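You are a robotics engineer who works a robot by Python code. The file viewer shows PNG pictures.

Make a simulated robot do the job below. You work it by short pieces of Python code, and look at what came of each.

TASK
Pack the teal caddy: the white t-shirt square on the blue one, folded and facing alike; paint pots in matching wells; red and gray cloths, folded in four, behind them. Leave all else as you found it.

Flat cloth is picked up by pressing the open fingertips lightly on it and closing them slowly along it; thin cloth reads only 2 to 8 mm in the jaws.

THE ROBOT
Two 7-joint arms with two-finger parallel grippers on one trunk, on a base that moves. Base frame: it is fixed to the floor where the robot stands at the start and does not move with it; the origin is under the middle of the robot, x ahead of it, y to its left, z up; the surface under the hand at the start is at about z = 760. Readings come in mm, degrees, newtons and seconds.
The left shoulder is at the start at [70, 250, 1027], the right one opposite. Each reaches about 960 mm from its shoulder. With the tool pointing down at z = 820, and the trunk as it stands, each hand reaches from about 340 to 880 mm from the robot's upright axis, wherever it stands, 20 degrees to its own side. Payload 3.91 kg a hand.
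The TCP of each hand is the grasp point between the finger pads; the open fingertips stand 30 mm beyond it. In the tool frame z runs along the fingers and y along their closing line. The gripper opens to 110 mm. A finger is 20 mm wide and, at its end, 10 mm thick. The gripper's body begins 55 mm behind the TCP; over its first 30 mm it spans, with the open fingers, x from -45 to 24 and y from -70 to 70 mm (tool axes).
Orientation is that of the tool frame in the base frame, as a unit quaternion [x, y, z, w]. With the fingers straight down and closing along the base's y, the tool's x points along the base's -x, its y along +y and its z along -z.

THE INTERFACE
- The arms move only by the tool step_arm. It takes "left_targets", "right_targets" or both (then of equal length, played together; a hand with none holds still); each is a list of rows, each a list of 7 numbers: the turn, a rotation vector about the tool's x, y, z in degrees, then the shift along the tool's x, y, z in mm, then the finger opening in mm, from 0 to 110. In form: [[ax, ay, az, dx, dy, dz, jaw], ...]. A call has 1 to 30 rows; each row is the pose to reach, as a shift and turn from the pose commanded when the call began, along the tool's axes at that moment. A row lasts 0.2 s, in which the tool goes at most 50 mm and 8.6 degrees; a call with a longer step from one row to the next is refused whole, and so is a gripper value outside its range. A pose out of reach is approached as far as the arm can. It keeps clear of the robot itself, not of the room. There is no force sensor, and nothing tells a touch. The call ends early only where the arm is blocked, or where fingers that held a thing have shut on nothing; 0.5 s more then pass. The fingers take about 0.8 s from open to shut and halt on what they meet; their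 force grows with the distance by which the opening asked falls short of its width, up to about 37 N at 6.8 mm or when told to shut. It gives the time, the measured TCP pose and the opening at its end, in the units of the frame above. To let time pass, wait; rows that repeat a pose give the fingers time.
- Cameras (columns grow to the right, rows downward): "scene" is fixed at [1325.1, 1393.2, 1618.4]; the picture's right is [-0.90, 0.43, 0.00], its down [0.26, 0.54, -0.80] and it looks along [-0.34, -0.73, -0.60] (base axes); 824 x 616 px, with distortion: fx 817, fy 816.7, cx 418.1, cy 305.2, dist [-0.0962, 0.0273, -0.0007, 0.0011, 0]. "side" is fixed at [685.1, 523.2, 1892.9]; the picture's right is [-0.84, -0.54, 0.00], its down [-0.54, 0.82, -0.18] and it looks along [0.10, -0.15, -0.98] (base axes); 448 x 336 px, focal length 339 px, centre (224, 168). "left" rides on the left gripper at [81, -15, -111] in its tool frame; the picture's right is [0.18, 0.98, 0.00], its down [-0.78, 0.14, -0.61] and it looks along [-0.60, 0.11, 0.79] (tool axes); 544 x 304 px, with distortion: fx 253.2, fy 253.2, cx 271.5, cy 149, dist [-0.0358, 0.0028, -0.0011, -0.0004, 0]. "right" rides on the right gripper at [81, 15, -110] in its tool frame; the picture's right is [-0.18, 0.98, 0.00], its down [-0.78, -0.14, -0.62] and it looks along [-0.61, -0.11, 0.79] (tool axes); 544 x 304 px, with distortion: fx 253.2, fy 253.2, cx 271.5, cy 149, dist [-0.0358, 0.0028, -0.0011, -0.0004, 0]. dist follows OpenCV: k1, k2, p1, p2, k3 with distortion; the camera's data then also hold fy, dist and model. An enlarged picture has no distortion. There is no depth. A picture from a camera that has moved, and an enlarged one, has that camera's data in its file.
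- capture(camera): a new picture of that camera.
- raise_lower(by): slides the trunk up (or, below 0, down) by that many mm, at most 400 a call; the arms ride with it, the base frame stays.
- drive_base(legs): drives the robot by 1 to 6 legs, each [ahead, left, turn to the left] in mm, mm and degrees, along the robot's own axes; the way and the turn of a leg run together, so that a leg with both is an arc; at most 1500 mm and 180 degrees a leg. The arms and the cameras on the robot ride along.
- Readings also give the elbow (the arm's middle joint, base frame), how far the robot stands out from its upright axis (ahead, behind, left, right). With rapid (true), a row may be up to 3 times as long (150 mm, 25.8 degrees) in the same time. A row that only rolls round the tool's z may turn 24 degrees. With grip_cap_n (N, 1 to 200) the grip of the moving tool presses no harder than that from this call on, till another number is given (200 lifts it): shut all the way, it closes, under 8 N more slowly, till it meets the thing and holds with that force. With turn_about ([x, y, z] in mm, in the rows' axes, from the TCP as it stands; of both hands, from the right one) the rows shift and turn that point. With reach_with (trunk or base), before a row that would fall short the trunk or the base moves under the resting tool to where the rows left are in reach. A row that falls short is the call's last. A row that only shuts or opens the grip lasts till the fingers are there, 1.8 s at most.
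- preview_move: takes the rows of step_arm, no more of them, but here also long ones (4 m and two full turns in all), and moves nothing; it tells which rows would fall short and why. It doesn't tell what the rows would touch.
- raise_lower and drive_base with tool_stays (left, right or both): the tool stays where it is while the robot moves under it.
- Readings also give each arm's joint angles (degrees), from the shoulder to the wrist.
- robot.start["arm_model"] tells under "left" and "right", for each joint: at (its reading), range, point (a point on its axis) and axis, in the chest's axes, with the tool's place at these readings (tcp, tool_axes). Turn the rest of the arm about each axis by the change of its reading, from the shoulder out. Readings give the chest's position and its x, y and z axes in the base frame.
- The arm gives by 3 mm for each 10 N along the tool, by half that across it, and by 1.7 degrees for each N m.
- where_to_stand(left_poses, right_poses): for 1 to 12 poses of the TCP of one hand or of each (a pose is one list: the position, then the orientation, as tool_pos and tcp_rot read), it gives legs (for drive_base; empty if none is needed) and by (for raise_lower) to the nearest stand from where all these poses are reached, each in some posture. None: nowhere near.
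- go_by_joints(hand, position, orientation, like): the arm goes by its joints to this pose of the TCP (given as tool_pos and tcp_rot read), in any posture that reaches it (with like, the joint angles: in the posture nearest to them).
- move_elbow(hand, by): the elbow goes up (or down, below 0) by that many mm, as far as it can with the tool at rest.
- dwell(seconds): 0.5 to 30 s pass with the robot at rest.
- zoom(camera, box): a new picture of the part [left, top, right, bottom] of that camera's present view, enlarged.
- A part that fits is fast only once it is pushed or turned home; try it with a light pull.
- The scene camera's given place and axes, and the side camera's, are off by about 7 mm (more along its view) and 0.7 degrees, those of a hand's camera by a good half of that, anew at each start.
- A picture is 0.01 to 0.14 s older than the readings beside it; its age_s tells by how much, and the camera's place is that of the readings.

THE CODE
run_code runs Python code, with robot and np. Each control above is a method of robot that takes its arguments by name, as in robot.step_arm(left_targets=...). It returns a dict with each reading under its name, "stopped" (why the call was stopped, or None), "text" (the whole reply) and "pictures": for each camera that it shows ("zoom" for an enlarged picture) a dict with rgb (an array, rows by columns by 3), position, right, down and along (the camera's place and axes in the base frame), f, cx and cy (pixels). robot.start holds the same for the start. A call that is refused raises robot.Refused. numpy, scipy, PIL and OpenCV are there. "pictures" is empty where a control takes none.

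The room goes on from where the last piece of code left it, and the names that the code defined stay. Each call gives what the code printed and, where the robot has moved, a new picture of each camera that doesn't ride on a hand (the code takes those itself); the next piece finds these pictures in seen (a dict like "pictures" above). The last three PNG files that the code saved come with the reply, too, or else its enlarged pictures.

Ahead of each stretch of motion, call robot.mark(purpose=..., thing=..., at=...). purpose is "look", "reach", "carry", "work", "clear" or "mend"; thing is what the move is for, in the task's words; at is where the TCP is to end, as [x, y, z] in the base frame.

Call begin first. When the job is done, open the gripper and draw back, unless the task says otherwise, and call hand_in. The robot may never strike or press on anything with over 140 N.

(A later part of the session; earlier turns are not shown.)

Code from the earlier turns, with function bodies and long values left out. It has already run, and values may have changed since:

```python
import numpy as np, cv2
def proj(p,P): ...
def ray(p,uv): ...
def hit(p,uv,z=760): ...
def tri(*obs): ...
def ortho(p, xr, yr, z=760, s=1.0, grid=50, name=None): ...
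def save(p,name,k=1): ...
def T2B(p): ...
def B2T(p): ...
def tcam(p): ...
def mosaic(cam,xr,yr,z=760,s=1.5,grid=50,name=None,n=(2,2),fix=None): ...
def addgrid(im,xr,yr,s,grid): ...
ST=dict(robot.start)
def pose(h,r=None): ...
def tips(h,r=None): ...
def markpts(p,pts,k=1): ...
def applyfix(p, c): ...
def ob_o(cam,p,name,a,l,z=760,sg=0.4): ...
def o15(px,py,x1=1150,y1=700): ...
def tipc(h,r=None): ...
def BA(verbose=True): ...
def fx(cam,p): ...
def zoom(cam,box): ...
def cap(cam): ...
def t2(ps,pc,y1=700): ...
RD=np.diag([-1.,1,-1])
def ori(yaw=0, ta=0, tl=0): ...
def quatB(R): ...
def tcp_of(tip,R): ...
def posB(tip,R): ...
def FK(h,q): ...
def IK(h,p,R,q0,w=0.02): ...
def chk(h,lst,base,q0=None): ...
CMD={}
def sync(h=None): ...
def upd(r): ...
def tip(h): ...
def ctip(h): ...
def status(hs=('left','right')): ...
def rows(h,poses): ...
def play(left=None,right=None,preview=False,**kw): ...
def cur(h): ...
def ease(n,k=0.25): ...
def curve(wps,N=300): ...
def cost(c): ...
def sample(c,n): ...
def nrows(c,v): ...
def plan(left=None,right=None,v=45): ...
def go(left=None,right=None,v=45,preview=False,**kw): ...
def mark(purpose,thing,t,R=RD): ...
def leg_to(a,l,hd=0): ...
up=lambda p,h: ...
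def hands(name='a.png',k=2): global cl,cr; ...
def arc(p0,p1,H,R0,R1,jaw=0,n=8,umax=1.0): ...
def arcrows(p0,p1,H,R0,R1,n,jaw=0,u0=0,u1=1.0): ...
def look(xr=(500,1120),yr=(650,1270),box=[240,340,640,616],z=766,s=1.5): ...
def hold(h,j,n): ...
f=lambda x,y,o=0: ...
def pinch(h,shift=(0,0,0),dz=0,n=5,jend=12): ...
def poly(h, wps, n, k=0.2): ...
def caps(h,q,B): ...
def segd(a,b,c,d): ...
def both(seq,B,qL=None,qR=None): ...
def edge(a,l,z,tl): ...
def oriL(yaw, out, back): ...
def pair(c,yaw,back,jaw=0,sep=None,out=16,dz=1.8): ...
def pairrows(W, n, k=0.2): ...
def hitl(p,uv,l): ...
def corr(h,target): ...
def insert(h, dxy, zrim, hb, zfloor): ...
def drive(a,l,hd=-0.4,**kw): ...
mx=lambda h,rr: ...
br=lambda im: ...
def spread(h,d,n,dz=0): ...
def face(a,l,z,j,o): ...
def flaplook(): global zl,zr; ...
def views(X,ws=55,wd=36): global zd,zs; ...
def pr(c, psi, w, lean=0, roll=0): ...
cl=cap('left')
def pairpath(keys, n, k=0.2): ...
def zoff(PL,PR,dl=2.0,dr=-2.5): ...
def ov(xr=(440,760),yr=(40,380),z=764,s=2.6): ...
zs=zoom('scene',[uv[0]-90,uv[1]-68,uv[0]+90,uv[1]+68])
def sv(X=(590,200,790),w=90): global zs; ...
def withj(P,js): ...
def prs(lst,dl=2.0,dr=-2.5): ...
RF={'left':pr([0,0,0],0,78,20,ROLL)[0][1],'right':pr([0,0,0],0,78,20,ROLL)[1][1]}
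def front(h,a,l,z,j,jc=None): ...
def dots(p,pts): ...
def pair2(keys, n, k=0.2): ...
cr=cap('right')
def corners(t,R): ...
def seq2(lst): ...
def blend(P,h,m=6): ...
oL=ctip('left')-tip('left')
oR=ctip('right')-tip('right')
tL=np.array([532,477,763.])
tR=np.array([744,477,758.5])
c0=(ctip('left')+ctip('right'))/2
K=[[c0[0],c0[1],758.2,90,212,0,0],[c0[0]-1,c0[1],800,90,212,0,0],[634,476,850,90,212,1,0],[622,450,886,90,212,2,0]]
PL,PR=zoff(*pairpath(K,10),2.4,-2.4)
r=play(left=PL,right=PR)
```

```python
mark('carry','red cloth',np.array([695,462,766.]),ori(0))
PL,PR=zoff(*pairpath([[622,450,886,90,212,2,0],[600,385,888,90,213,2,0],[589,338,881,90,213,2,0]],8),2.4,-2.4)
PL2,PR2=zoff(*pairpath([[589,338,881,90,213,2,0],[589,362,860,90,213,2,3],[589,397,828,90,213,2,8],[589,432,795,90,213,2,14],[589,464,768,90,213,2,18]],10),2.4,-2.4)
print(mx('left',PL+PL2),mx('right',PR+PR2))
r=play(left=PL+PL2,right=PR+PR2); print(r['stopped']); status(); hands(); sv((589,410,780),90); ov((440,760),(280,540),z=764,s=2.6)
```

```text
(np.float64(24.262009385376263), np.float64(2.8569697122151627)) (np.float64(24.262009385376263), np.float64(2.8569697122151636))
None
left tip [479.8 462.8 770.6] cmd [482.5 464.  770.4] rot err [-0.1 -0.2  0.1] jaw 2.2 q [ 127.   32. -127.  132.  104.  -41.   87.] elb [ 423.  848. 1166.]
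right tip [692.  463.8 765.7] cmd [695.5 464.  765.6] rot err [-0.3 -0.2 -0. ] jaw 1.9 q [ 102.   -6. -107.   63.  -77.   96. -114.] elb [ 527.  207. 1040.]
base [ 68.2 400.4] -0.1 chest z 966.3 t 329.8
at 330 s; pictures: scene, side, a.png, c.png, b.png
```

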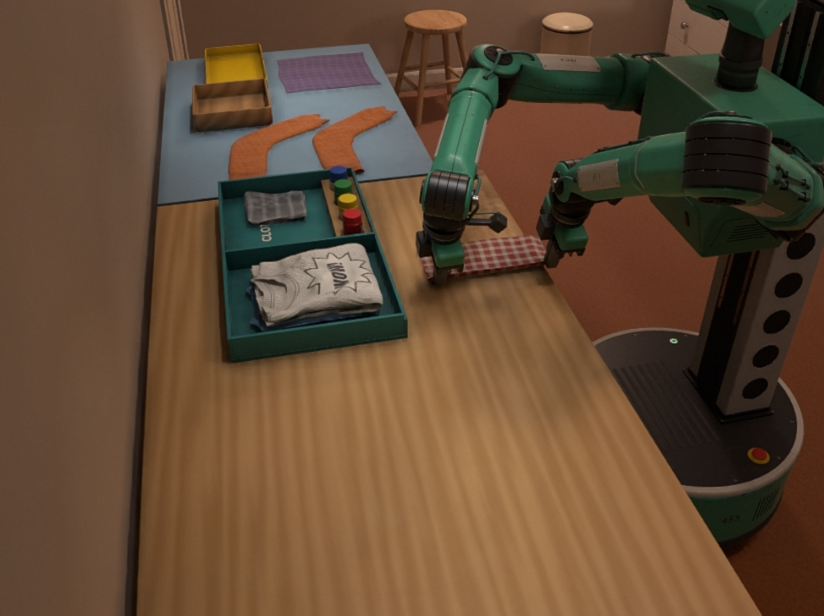

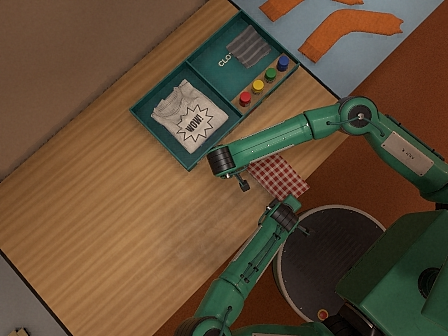

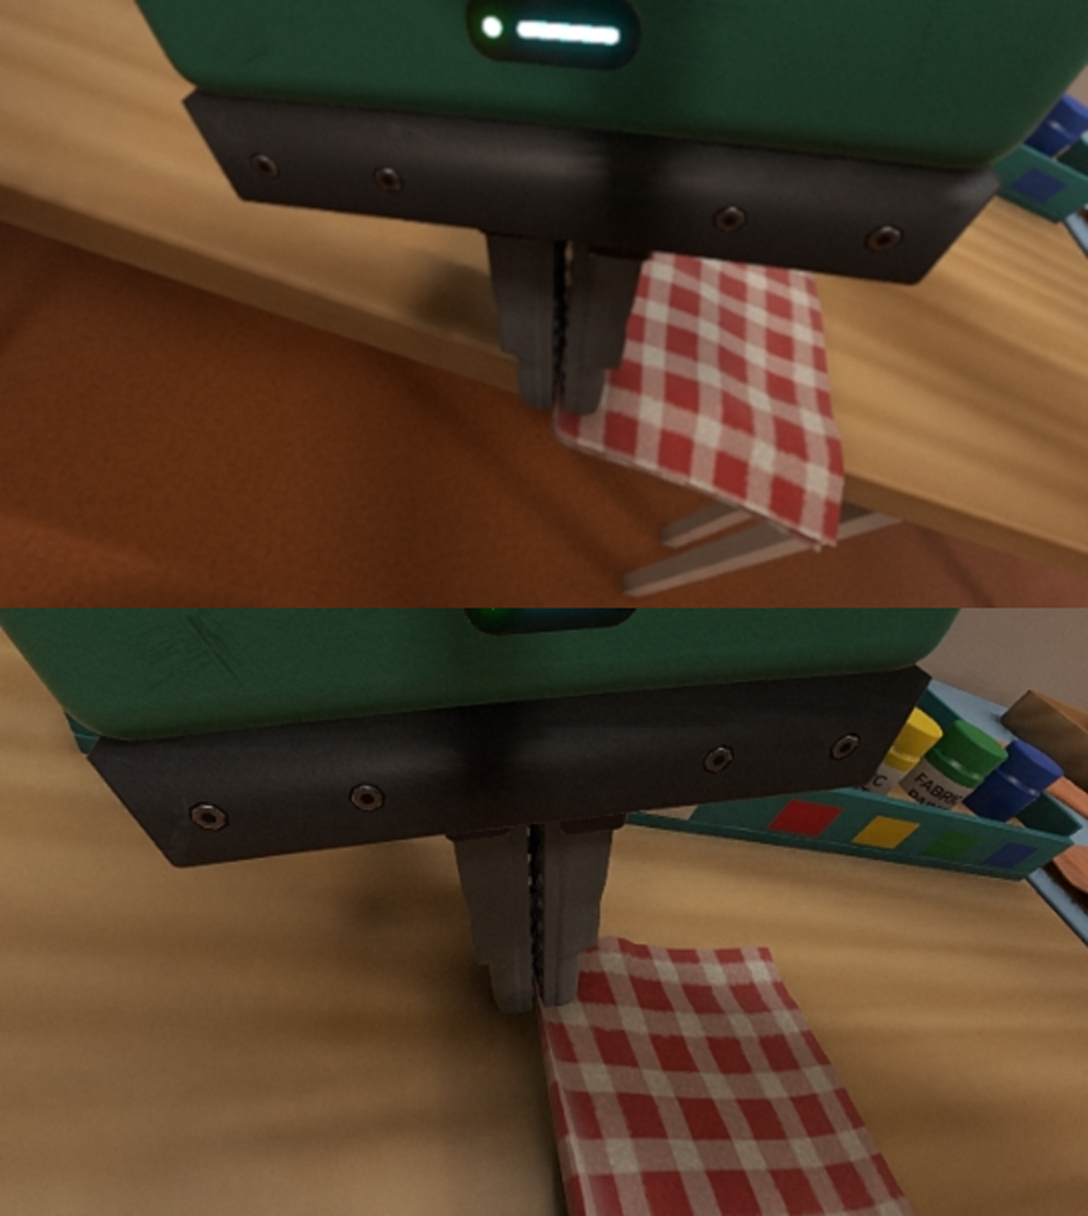

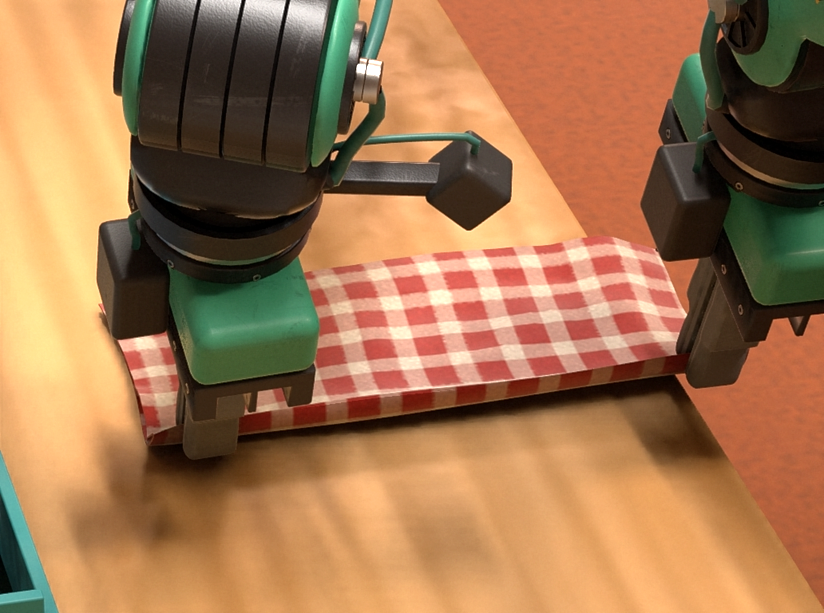

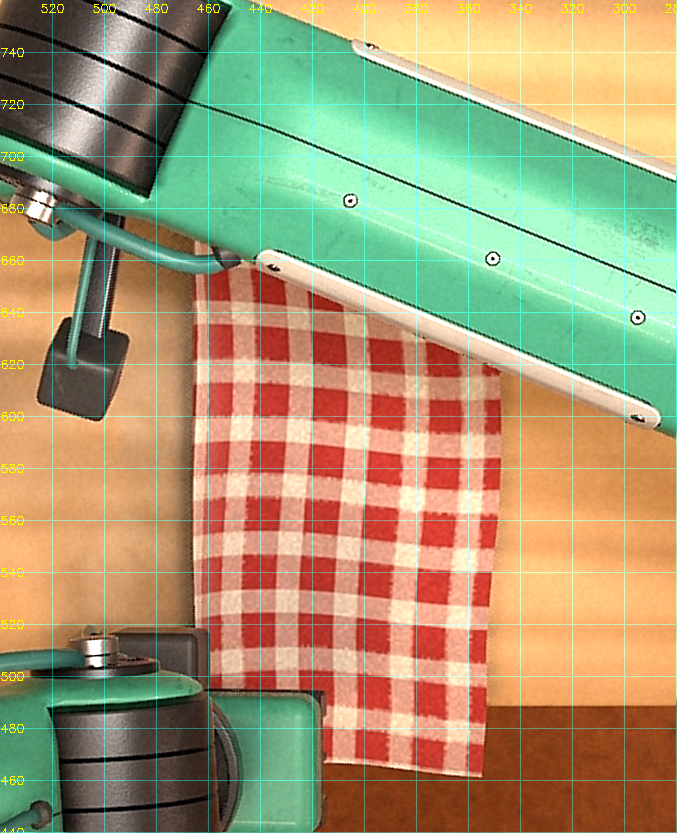

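```python
cF=np.array([589,464,768.]); fw=np.array([0,1.,0])
seq=[(cF+[0,0,1],90,213,2,17,12),(cF+fw*7+[0,0,3],90,213,2,12,24),(cF+fw*17+[0,0,4],90,213,2,7,34),(cF+fw*28+[0,0,4],90,213,2,3,34),(cF+fw*37+[0,0,7],90,213,2,1,34),(cF+fw*42+[0,0,22],90,213,2,0,34)]
PL,PR=prs(seq,2.4,-2.4); mark('clear','red cloth',PR[-1][0],PR[-1][1])
r=play(left=PL,right=PR); print(r['stopped'])
sv((589,410,780),90)
c0=(ctip('left')+ctip('right'))/2
mark('reach','red cloth',np.array([484,375,765.]),RF['right'])
PL,PR=pairpath([[*c0,90,213,2,0],[572,470,824,45,186,12,-8],[552,416,826,0,126,20,-22]],16)
js=np.linspace(34,66,16); PL=withj(PL,js); PR=withj(PR,js); print(mx('left',PL),mx('right',PR))
both([((PL[i][0],PL[i][1]),(PR[i][0],PR[i][1])) for i in (0,4,8,12,15)],np.array([68,400,966,-0.1]))
if not r['stopped']:
    r=play(left=PL,right=PR); print(r['stopped'])
status(); ov((440,760),(300,540),z=764,s=2.6); hands()
```

```text
None
(np.float64(11.498890113147286), np.float64(7.310960304668907)) (np.float64(19.353989949813087), np.float64(6.763965211756966))
[482. 508. 792.] [ 123.   33. -117.  129.  105.  -67.   85.] 0.0 [ 101.   -1. -100.   65.  -73.   86. -114.] 0.0 clear 69 (4, 5)
[489. 531. 815.] [ 120.   39. -110.  133.   99.  -74.   63.] 0.0 [ 103.   11. -100.   78.  -67.   82.  -90.] 0.0 clear 89 (4, 5)
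[513. 534. 825.] [ 117.   44. -106.  134.   90.  -74.   36.] 0.0 [105.  26. -99.  99. -71.  71. -60.] 0.0 clear 89 (4, 5)
[542. 504. 826.] [ 111.   46. -103.  132.   83.  -67.    9.] 0.0 [105.  38. -97. 120. -89.  63. -21.] 0.0 clear 93 (4, 5)
[552. 479. 826.] [ 107.   45. -100.  131.   80.  -62.   -4.] 0.0 [ 104.   39.  -96.  129. -102.   65.    0.] 0.0 clear 73 (4, 5)
None
left tip [549.3 477.4 826.8] cmd [552. 479. 826.] rot err [ 0.1 -0.1 -0.1] jaw 66.5 q [ 129.   39. -123.  133.   84.  -45.    1.] elb [ 395.  887. 1161.]
right tip [548.6 351.9 826.5] cmd [552. 353. 826.] rot err [-0.2  0.   0.2] jaw 65.8 q [ 112.   38. -104.  131. -100.   60.    3.] elb [ 440.  -86. 1086.]
base [ 68.2 400.4] -0.1 chest z 966.4 t 335.4
at 335 s; pictures: scene, side, c.png, b.png, a.png
```

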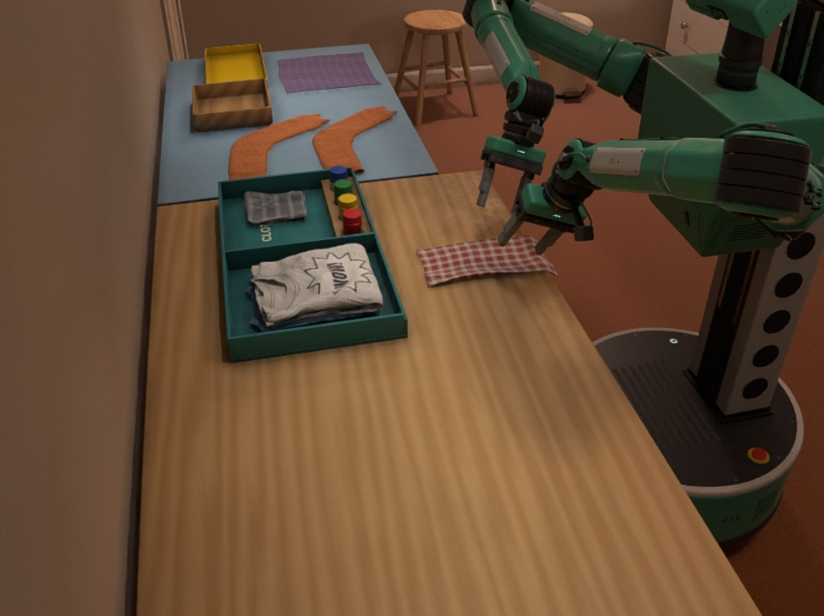

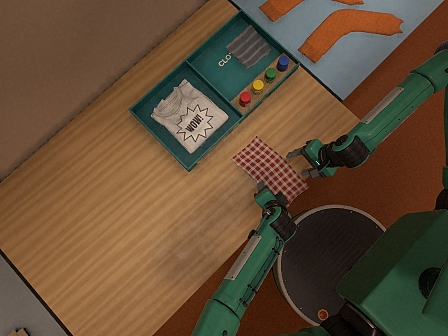

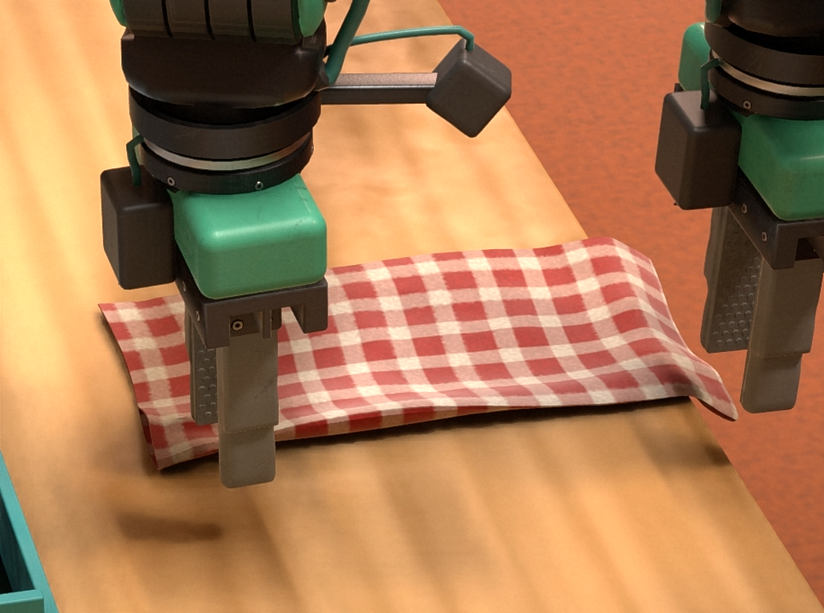

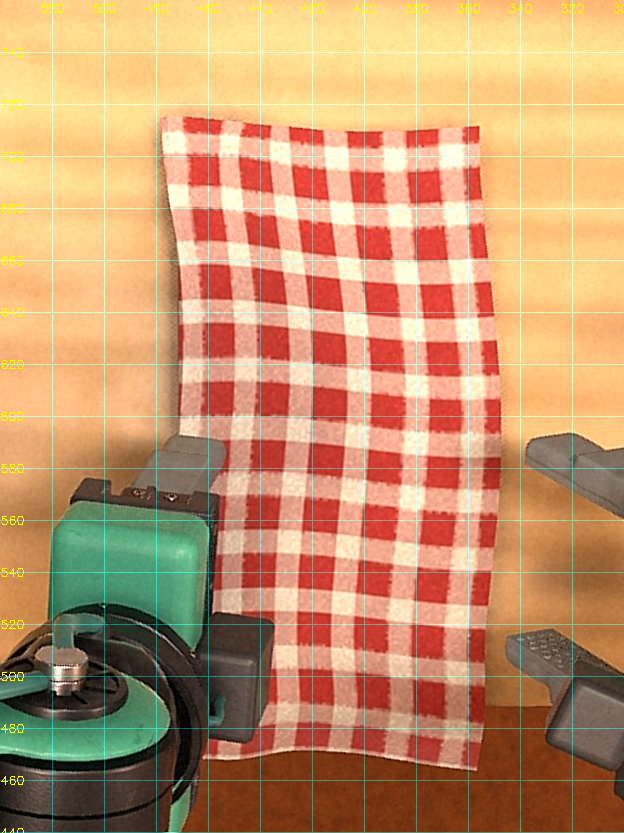

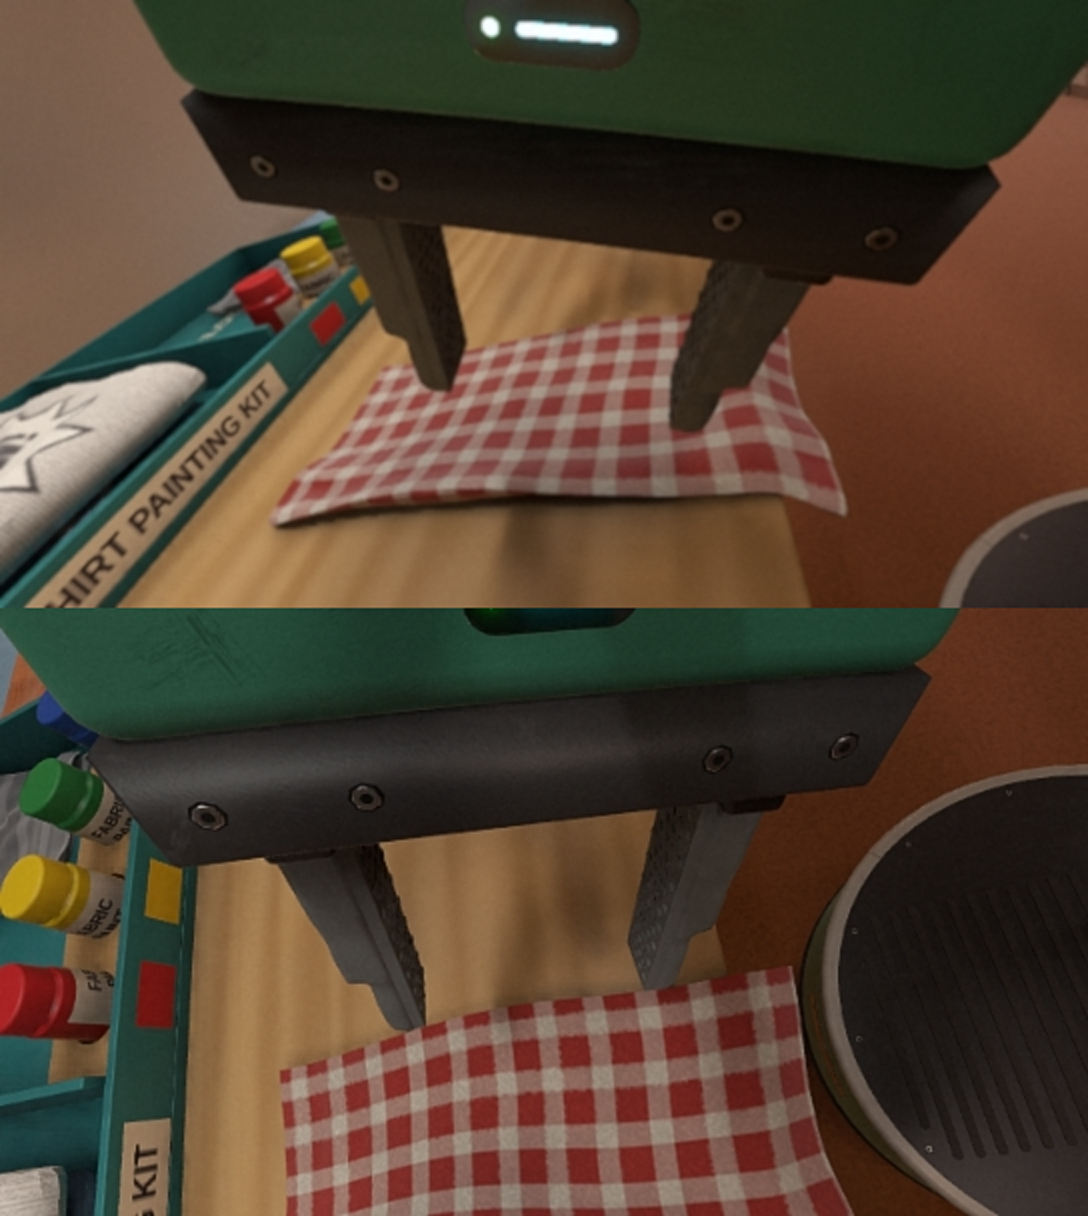

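```python
sc=cap('scene')
uL=lambda x,y:(544-x/2,304-y/2); uR=lambda x,y:(544-x/2,304-(y-608)/2)
print('fold corner',tri((cl,uL(846,515)),(zs,(737,419))))
print('open corner',tri((cr,uR(792,967)),(zs,(652,262)),(cl,uL(786,328))))
zd=cap('side')
for l,a in ((357,464),(400,470),(420,471),(460,468)):
    d=np.array([a,l,764.])-zd['position']; print([ (zd['position']+d*(z-zd['position'][2])/d[2]).round() for z in (750,)])
```

```text
fold corner (array([469.3, 477.3, 750.7]), [array([0.4, 0.2]), array([0.6, 0.3])])
open corner (array([461.9, 352.4, 746.8]), [array([ 0.7, -0.5]), array([-1.2,  4.9]), array([-0.9,  2.3])])
[array([463., 353., 750.])]
[array([469., 397., 750.])]
[array([470., 417., 750.])]
[array([467., 458., 750.])]
at 335 s; pictures: none, as the robot has not moved
```

```python
r=drive(-38,414,-0.3); print(r['stopped'])
OF={h:ctip(h)-tip(h) for h in CMD}; print(OF)
P=plan(left=[front('left',452,459,736,66)],right=[front('right',450,370,731,66)],v=40)
r=play(**P); print(r['stopped']); status()
zl=zoom('left',[200,20,340,190]); zr=zoom('right',[200,0,340,170])
ls=np.arange(300,560,10)
pts=[([[488,l,762] for l in ls],(0,255,255)),([[488,l,737] for l in ls],(0,0,255)),([[462,352,747],[469,397,750],[467,458,750],[469,477,751]],(0,255,0))]
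save(dots(zl,pts),'a.png'); save(dots(zr,pts),'b.png')
```

```text
None
{'left': array([ 2.7417809 ,  1.57266387, -0.75352928]), 'right': array([ 3.42057297,  1.14099861, -0.51637294])}
None
left tip [474.9 460.2 761. ] cmd [476.  460.6 760.5] rot err [-0.1  0.1  0.1] jaw 66.5 q [ 110.   32. -125.  138.   24.  -64.   34.] elb [ 367.  855. 1076.]
right tip [473.  371.1 756.2] cmd [474.6 371.1 755.8] rot err [-0.   0.  -0.2] jaw 65.8 q [  99.   34. -114.  137. -156.   69.   23.] elb [ 367.  -51. 1008.]
base [-41.4 412.2] -0.3 chest z 965.2 t 339.1
at 339 s; pictures: scene, side, a.png, b.png
```

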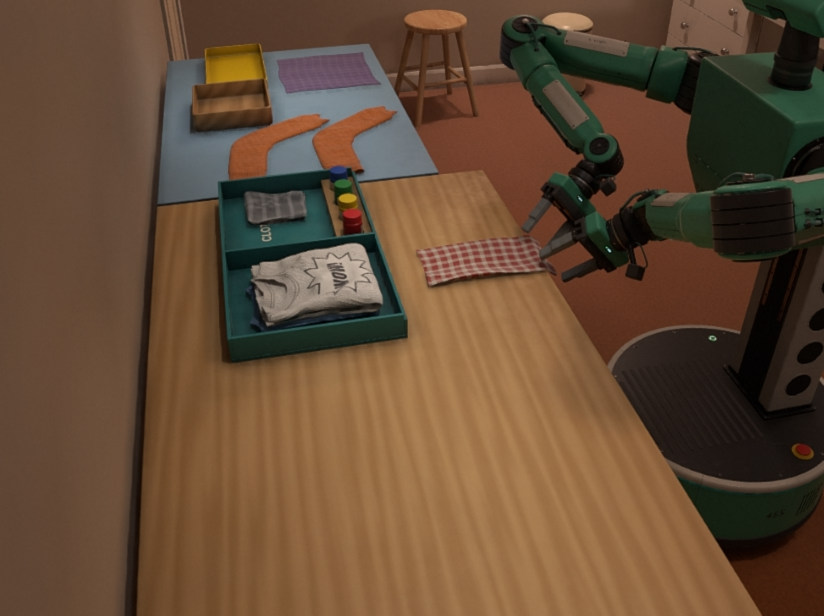

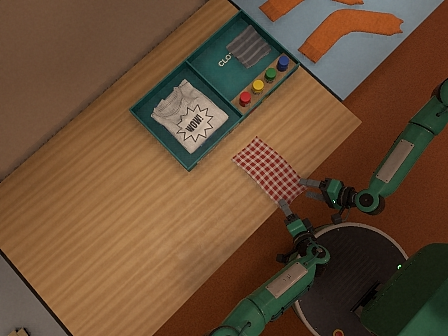

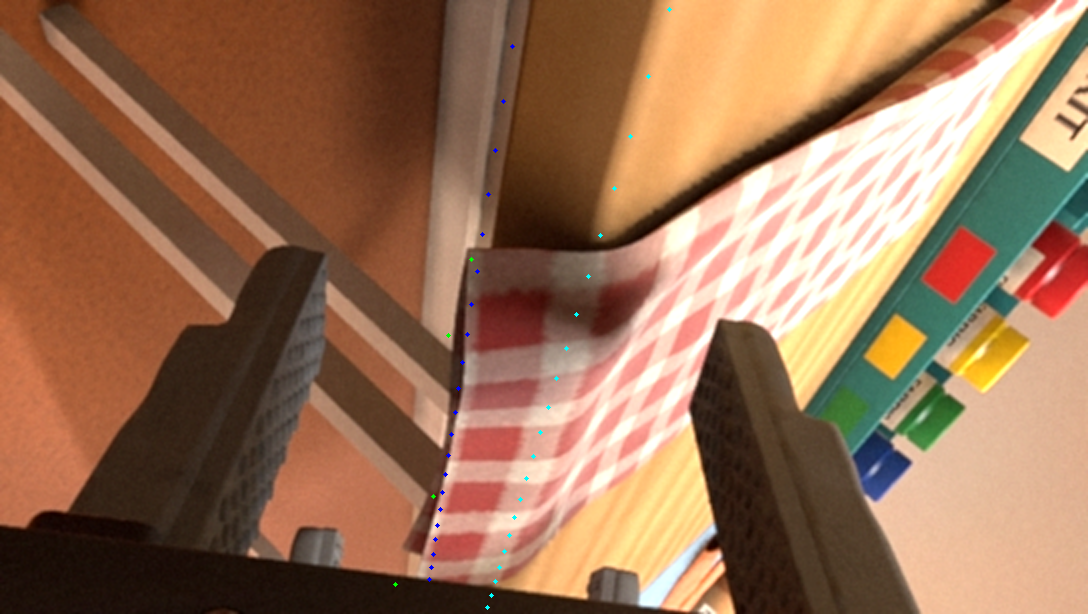

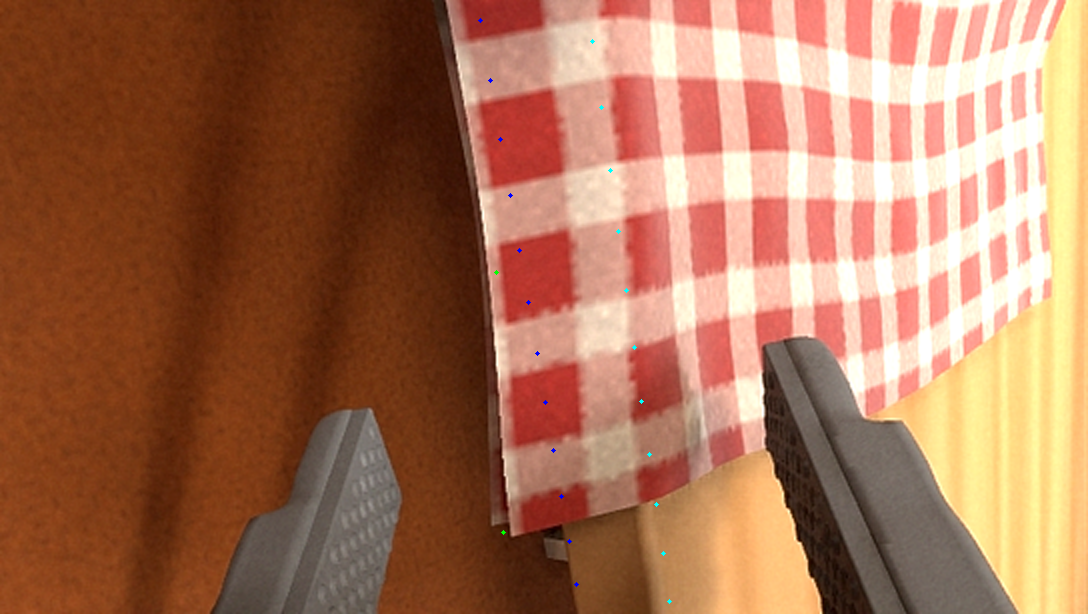

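```python
OF={h:ctip(h)-tip(h) for h in CMD}
pl=[(461,459,735,66),(472,458,734,66),(479,458,735,64),(478.5,458,745,54),(478.5,458,756,40),(482,458,766,26),(487,458,768,14)]
pr_=[(459,371,730,66),(470,373,728,66),(477,373,729,66),(476,373,740,57),(476,373,752,42),(479,373,762,27),(483.5,373,764.5,14)]
PL=[front('left',*p) for p in pl]; PR=[front('right',*p) for p in pr_]
r=play(left=PL,right=PR); print(r['stopped']); status()
zl=zoom('left',[200,20,340,190]); zr=zoom('right',[200,0,340,170]); save(br(np.vstack([zl['rgb'],zr['rgb']])),'a.png',2); sv((480,415,770),48)
```

```text
None
left tip [489.9 458.4 772.6] cmd [492.6 458.4 772.9] rot err [-0.1  0.4  0.1] jaw 14.3 q [ 112.   32. -125.  136.   26.  -61.   32.] elb [ 363.  855. 1089.]
right tip [487.6 372.9 769.8] cmd [489.6 373.  769.5] rot err [-0.1  0.2 -0.1] jaw 13.9 q [ 100.   34. -112.  135. -152.   67.   21.] elb [ 365.  -53. 1018.]
base [-41.4 412.2] -0.3 chest z 967.5 t 341.4
at 341 s; pictures: scene, side, a.png, c.png
```

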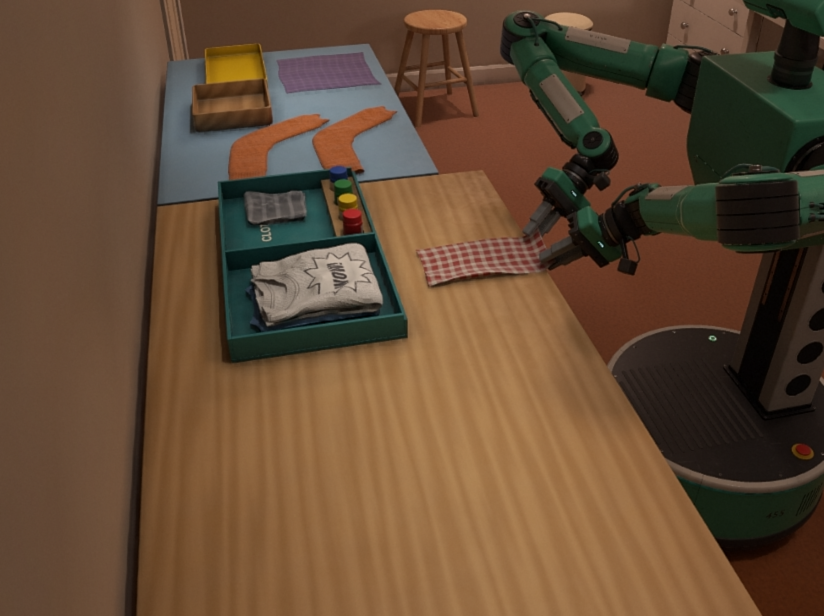

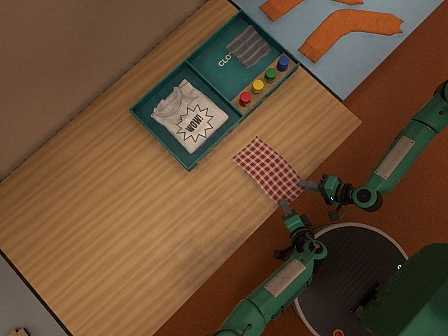

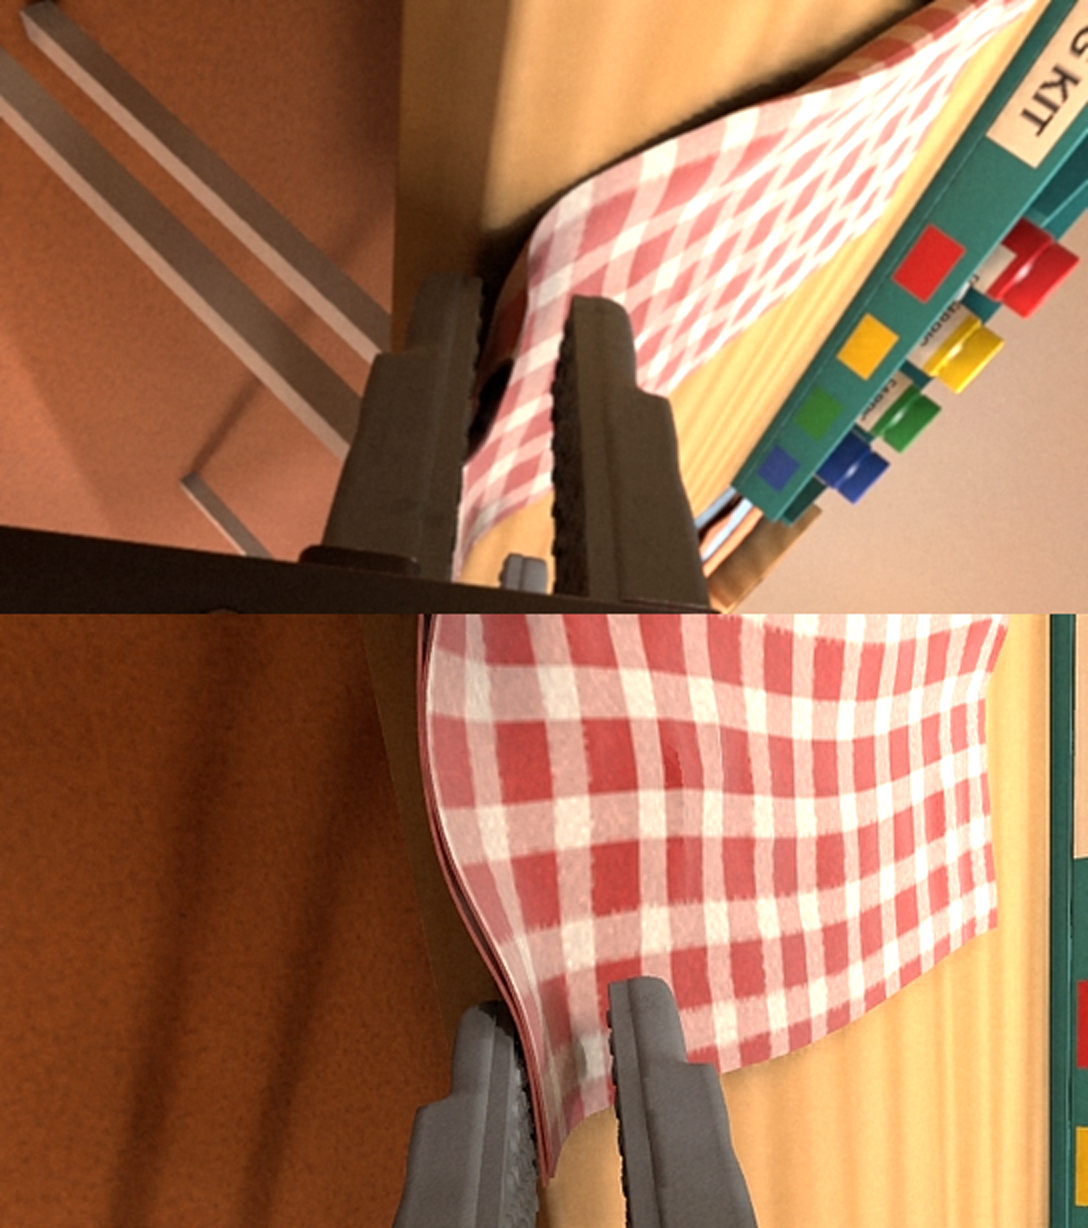

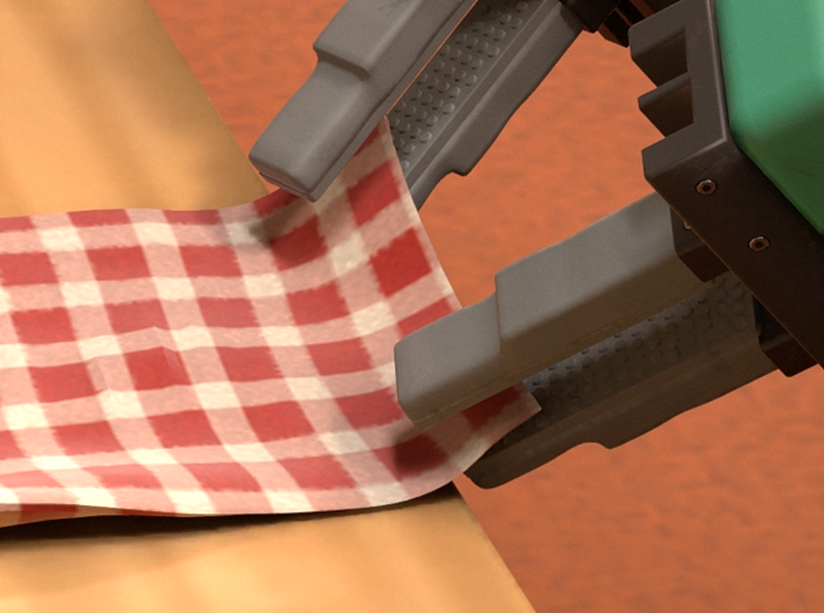

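```python
PL=[front('left',487.5,458,769,6,0)]*2; PR=[front('right',484,373,765.5,6,0)]*2
r=play(left=PL,right=PR); print(r['stopped'],ST['left_grip_width'],ST['right_grip_width'])
mark('carry','red cloth',np.array([886,234,1087.]),pr([0,0,0],0,78,22,0)[1][1])
dL=ctip('left')-ctip('right'); c0=(ctip('left')+ctip('right'))/2; Rr=ori(0,-50)@RD.T; sk=-(Rr.T@(dL-[0,0,4.4]))[2]; print(dL,c0,sk)
PL,PR=pair2([[*c0,dL[1],20,20,-50,sk],[505,c0[1],800,86,20,20,-42,sk],[530,c0[1],850,87,19,20,-30,sk]],7)
r=play(left=PL,right=PR); print(r['stopped']); status()
zl=zoom('left',[180,0,400,190]); zr=zoom('right',[180,0,400,190]); save(br(np.vstack([zl['rgb'],zr['rgb']])),'a.png',2); sv((580,415,800),75)
```

```text
None 2.2 2.2
[ 2.94532843 85.34817526  3.46637146] [489.04053708 415.6910842  769.12520123] 2.8563773371098398
None
left tip [529.3 457.9 851.6] cmd [530.7 459.2 851. ] rot err [-0.   0.3 -0. ] jaw 2.2 q [ 130.   31. -125.  121.   82.  -41.    0.] elb [ 312.  850. 1185.]
right tip [526.7 371.8 849.4] cmd [529.3 372.2 849. ] rot err [-0.1 -0.1 -0.1] jaw 2.2 q [ 114.   35. -107.  121. -104.   55.   -3.] elb [ 338.  -57. 1102.]
base [-41.4 412.2] -0.3 chest z 967.3 t 343.9
at 344 s; pictures: scene, side, a.png, c.png
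```

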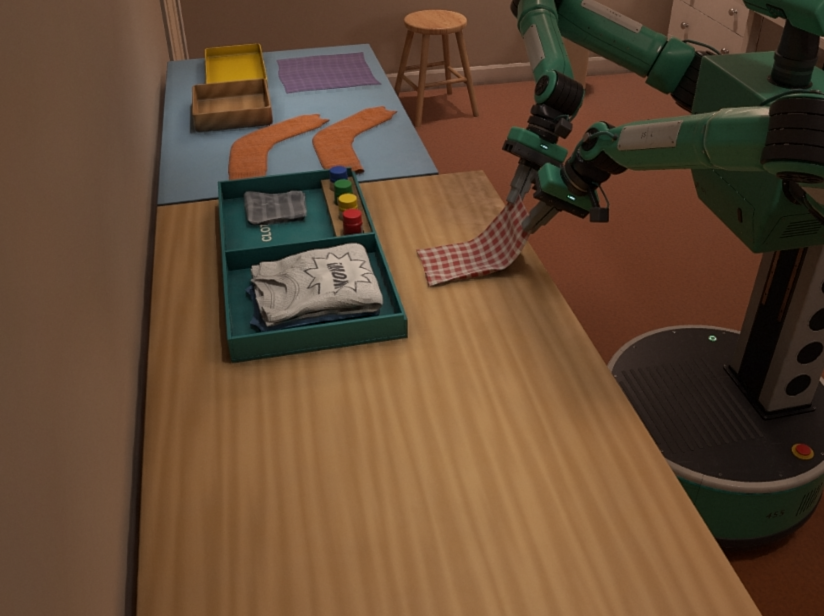

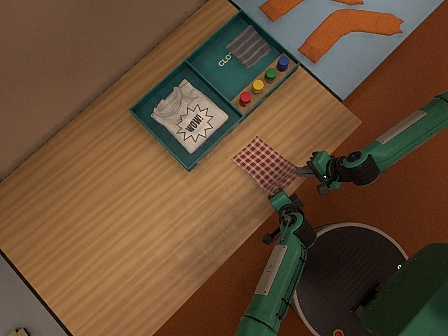

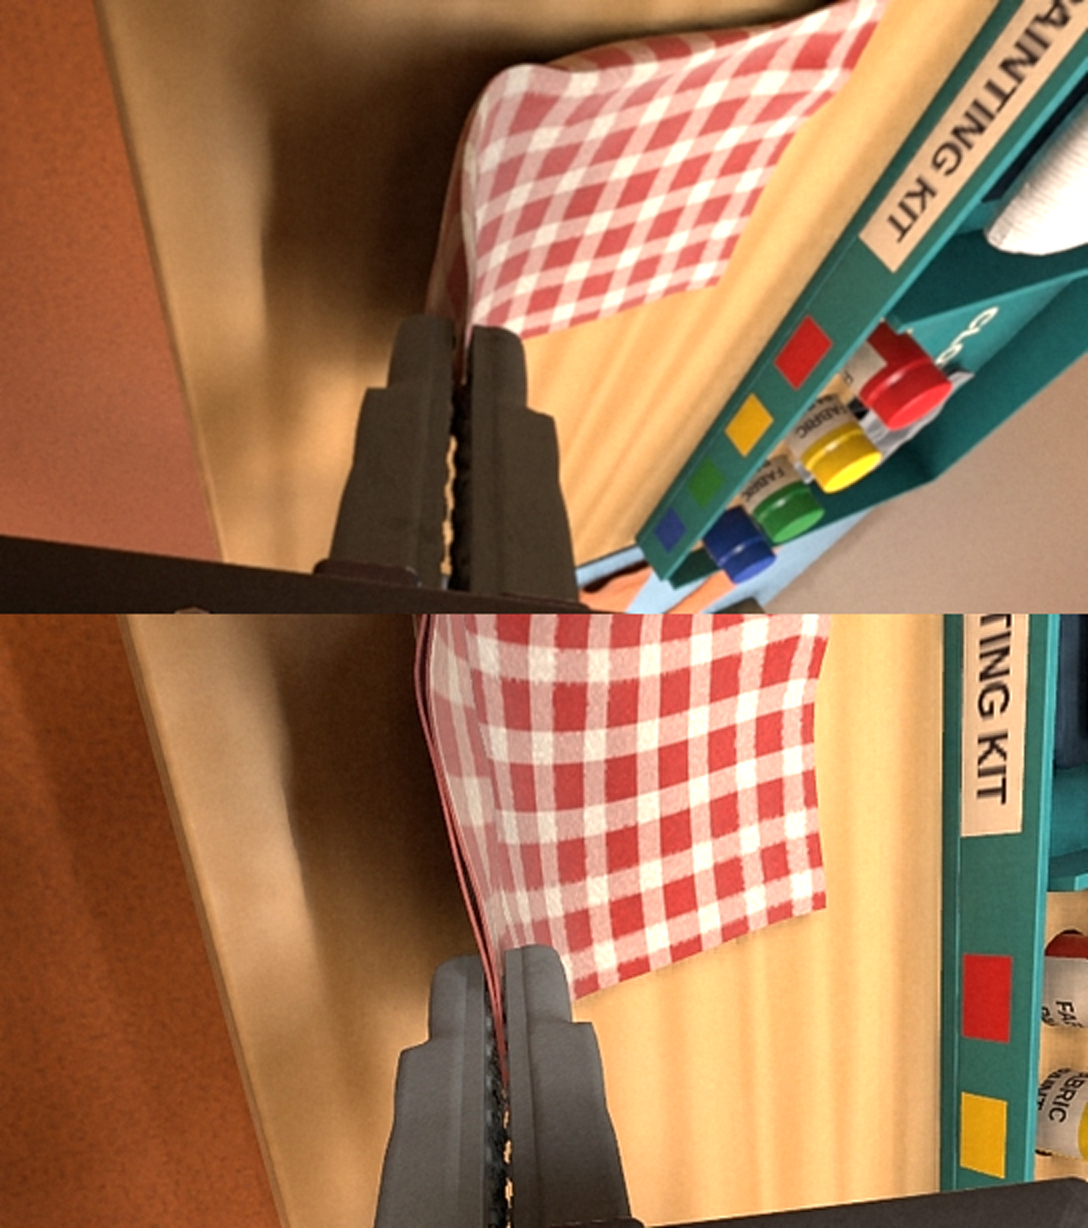

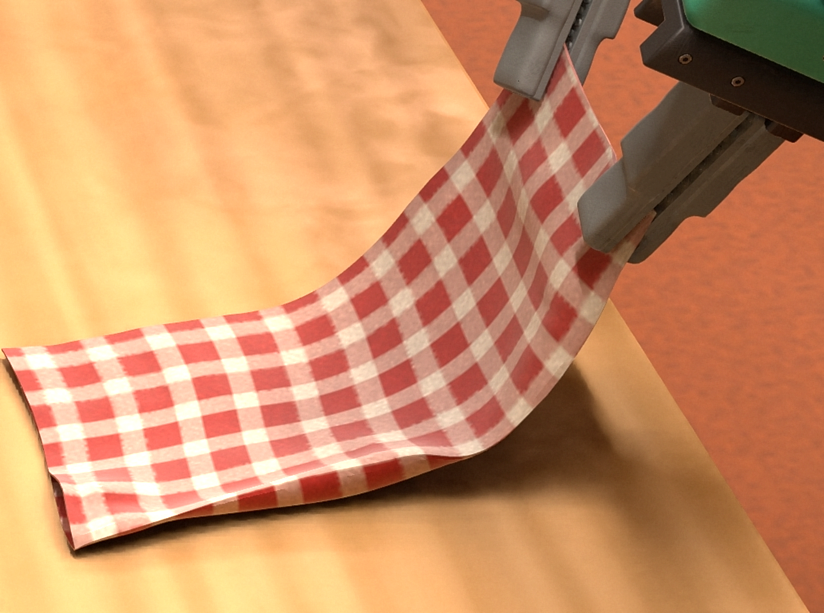

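```python
K0=[530,c0[1],850,87,19,20,-30,sk]
PL,PR=pair2([K0,[575,415,930,87,18,21,-14,2.5],[603,414,1012,87,16,22,-3,2],[597,413,1097,87,16,22,0,2]],12)
print(mx('left',PL),mx('right',PR))
both([((PL[i][0],PL[i][1]),(PR[i][0],PR[i][1])) for i in (3,7,11)],np.array([-41,412,966,-0.3]))
r=play(left=PL,right=PR); print(r['stopped'])
views([597,413,980],ws=110,wd=70)
status(); hands()
```

```text
(np.float64(28.7885225903947), np.float64(4.751659311926469)) (np.float64(28.8281203496317), np.float64(4.751316454019958))
[572. 459. 924.] [ 120.   31. -106.   99.  110.  -64.  -28.] 0.0 [111.  32. -95.  98. -76.  68. -26.] 0.0 clear 39 (4, 5)
[ 603.  457. 1020.] [120.  22. -98.  73. 123. -87. -38.] 0.0 [115.  24. -92.  75. -59.  85. -37.] 0.0 clear 33 (4, 5)
[ 597.  456. 1098.] [124.  18. -97.  62. 129. -96. -41.] 0.0 [123.  19. -95.  64. -49.  92. -40.] 0.0 clear 37 (4, 5)
None
left tip [ 595.4  455.6 1098. ] cmd [ 597.   456.5 1098.2] rot err [-0.   0.1 -0. ] jaw 2.2 q [ 131.   18. -108.   65.  138.  -92.  -43.] elb [ 331.  763. 1216.]
right tip [ 594.8  369.  1096. ] cmd [ 597.   369.5 1095.8] rot err [-0.2 -0.2 -0.3] jaw 2.2 q [122.  21. -91.  67. -52.  93. -37.] elb [ 353.   35. 1167.]
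base [-41.4 412.2] -0.3 chest z 965.7 t 346.8
at 347 s; pictures: scene, side, c.png, b.png, a.png
```

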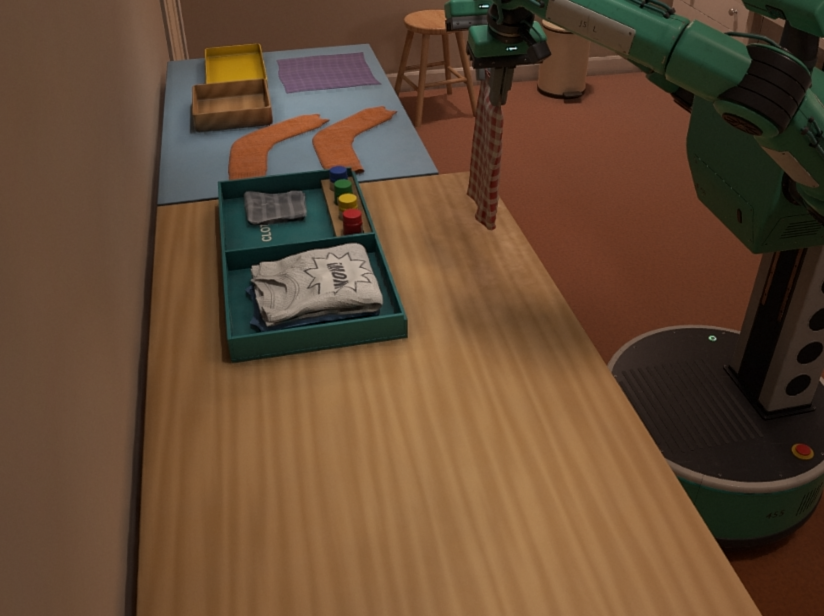

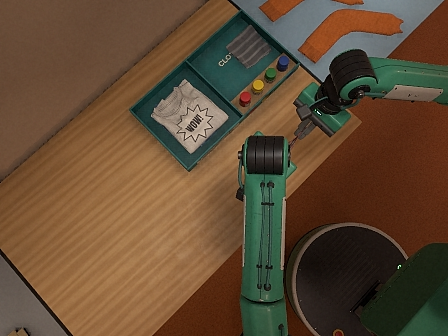

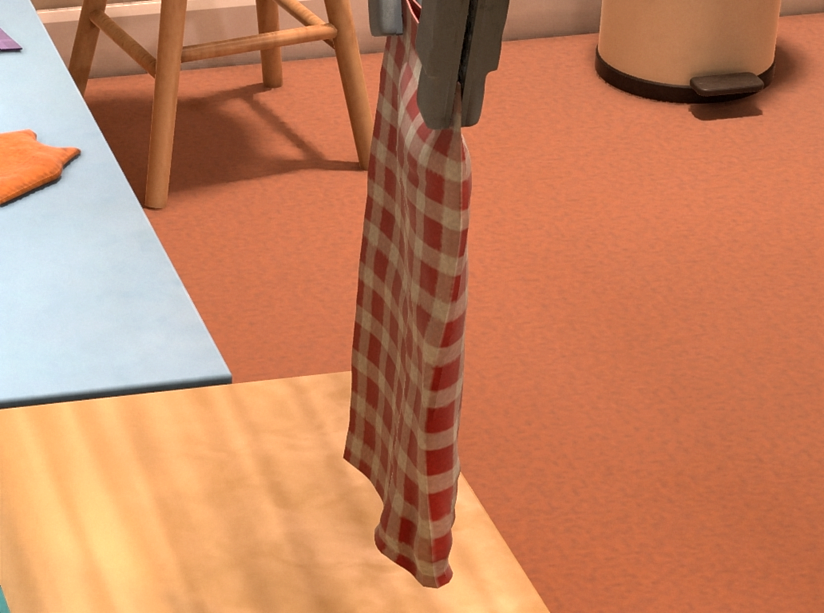

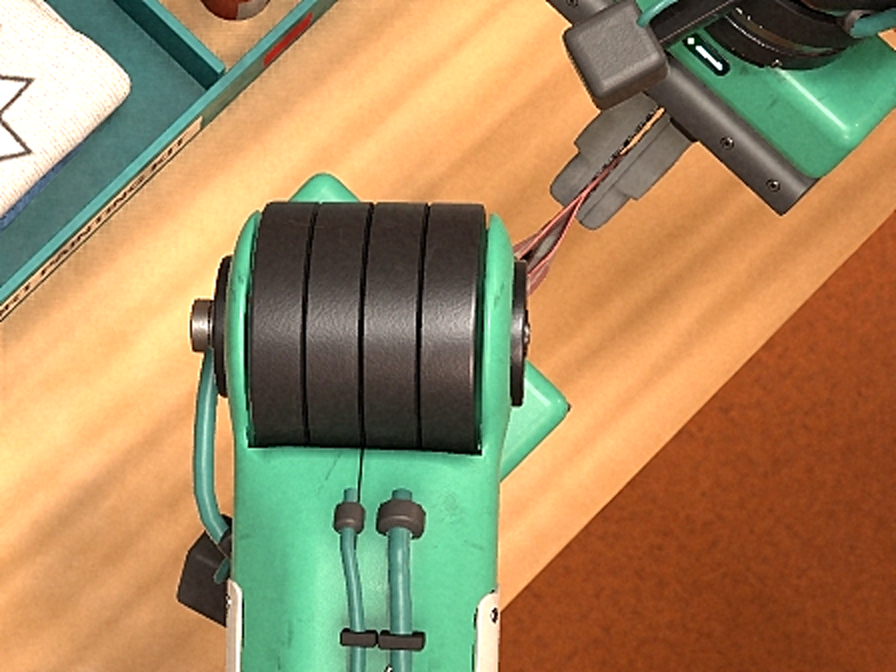

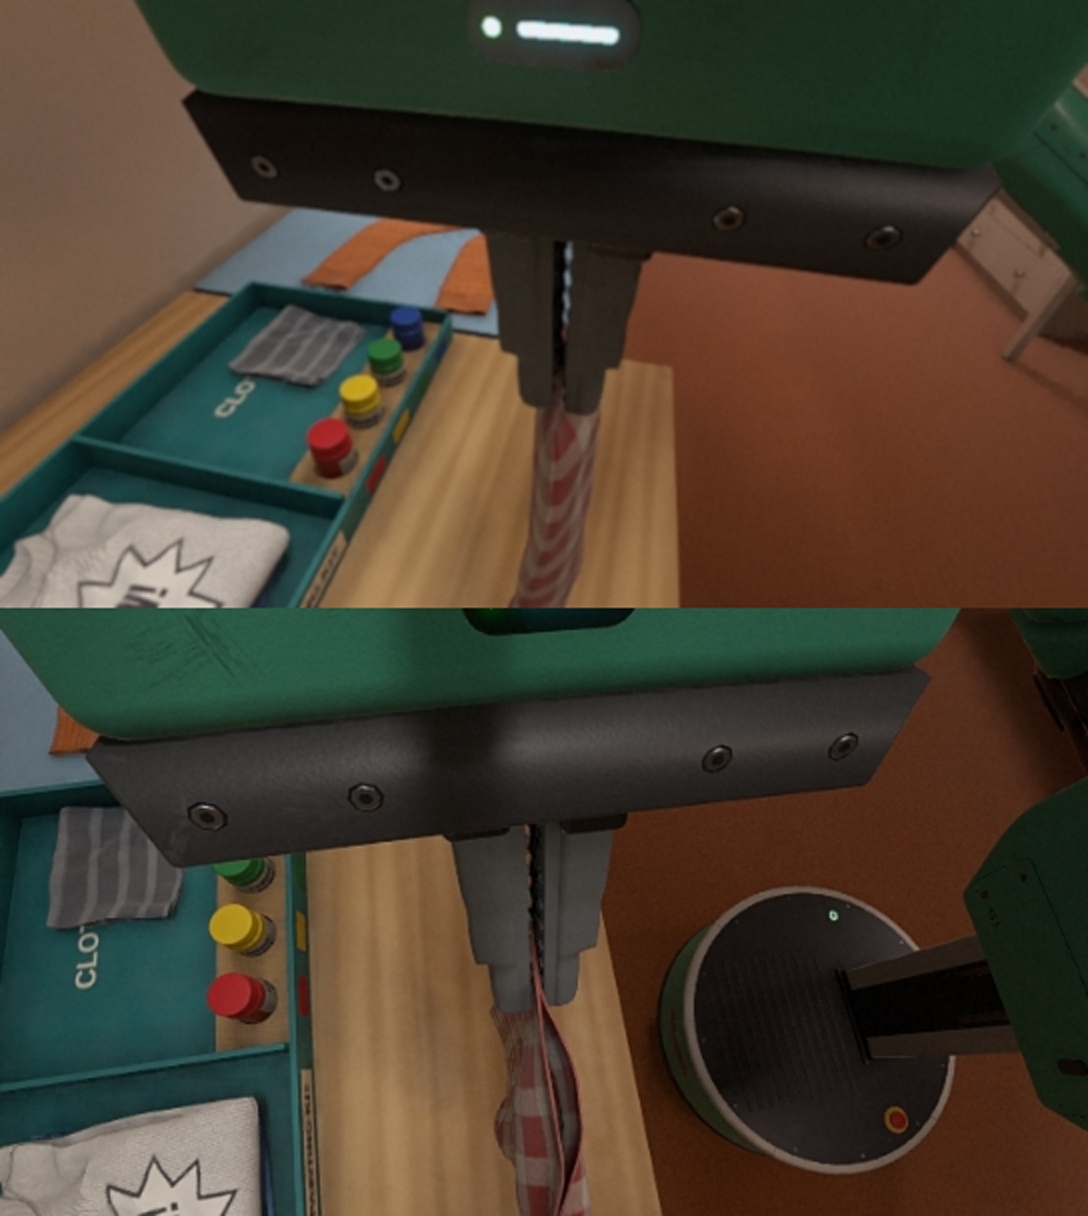

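```python
print('open bottom',tri((zs,(344,458)),(cr,uR(493,1010))))
print('fold bottom',[hit(zs,(440,587),z).round() for z in (855,862,870)])
ov((820,1100),(40,380),z=771,s=2.8)
save(br(ortho(cr,(820,1100),(40,380),z=811,s=2.8,grid=20)),'a.png')
```

```text
open bottom (array([610.1, 350.2, 869.7]), [array([-4.9, -0.4]), array([-1.7, -0.3])])
fold bottom [array([590., 459., 855.]), array([593., 470., 862.]), array([598., 483., 870.])]
at 347 s; pictures: b.png, a.png
```

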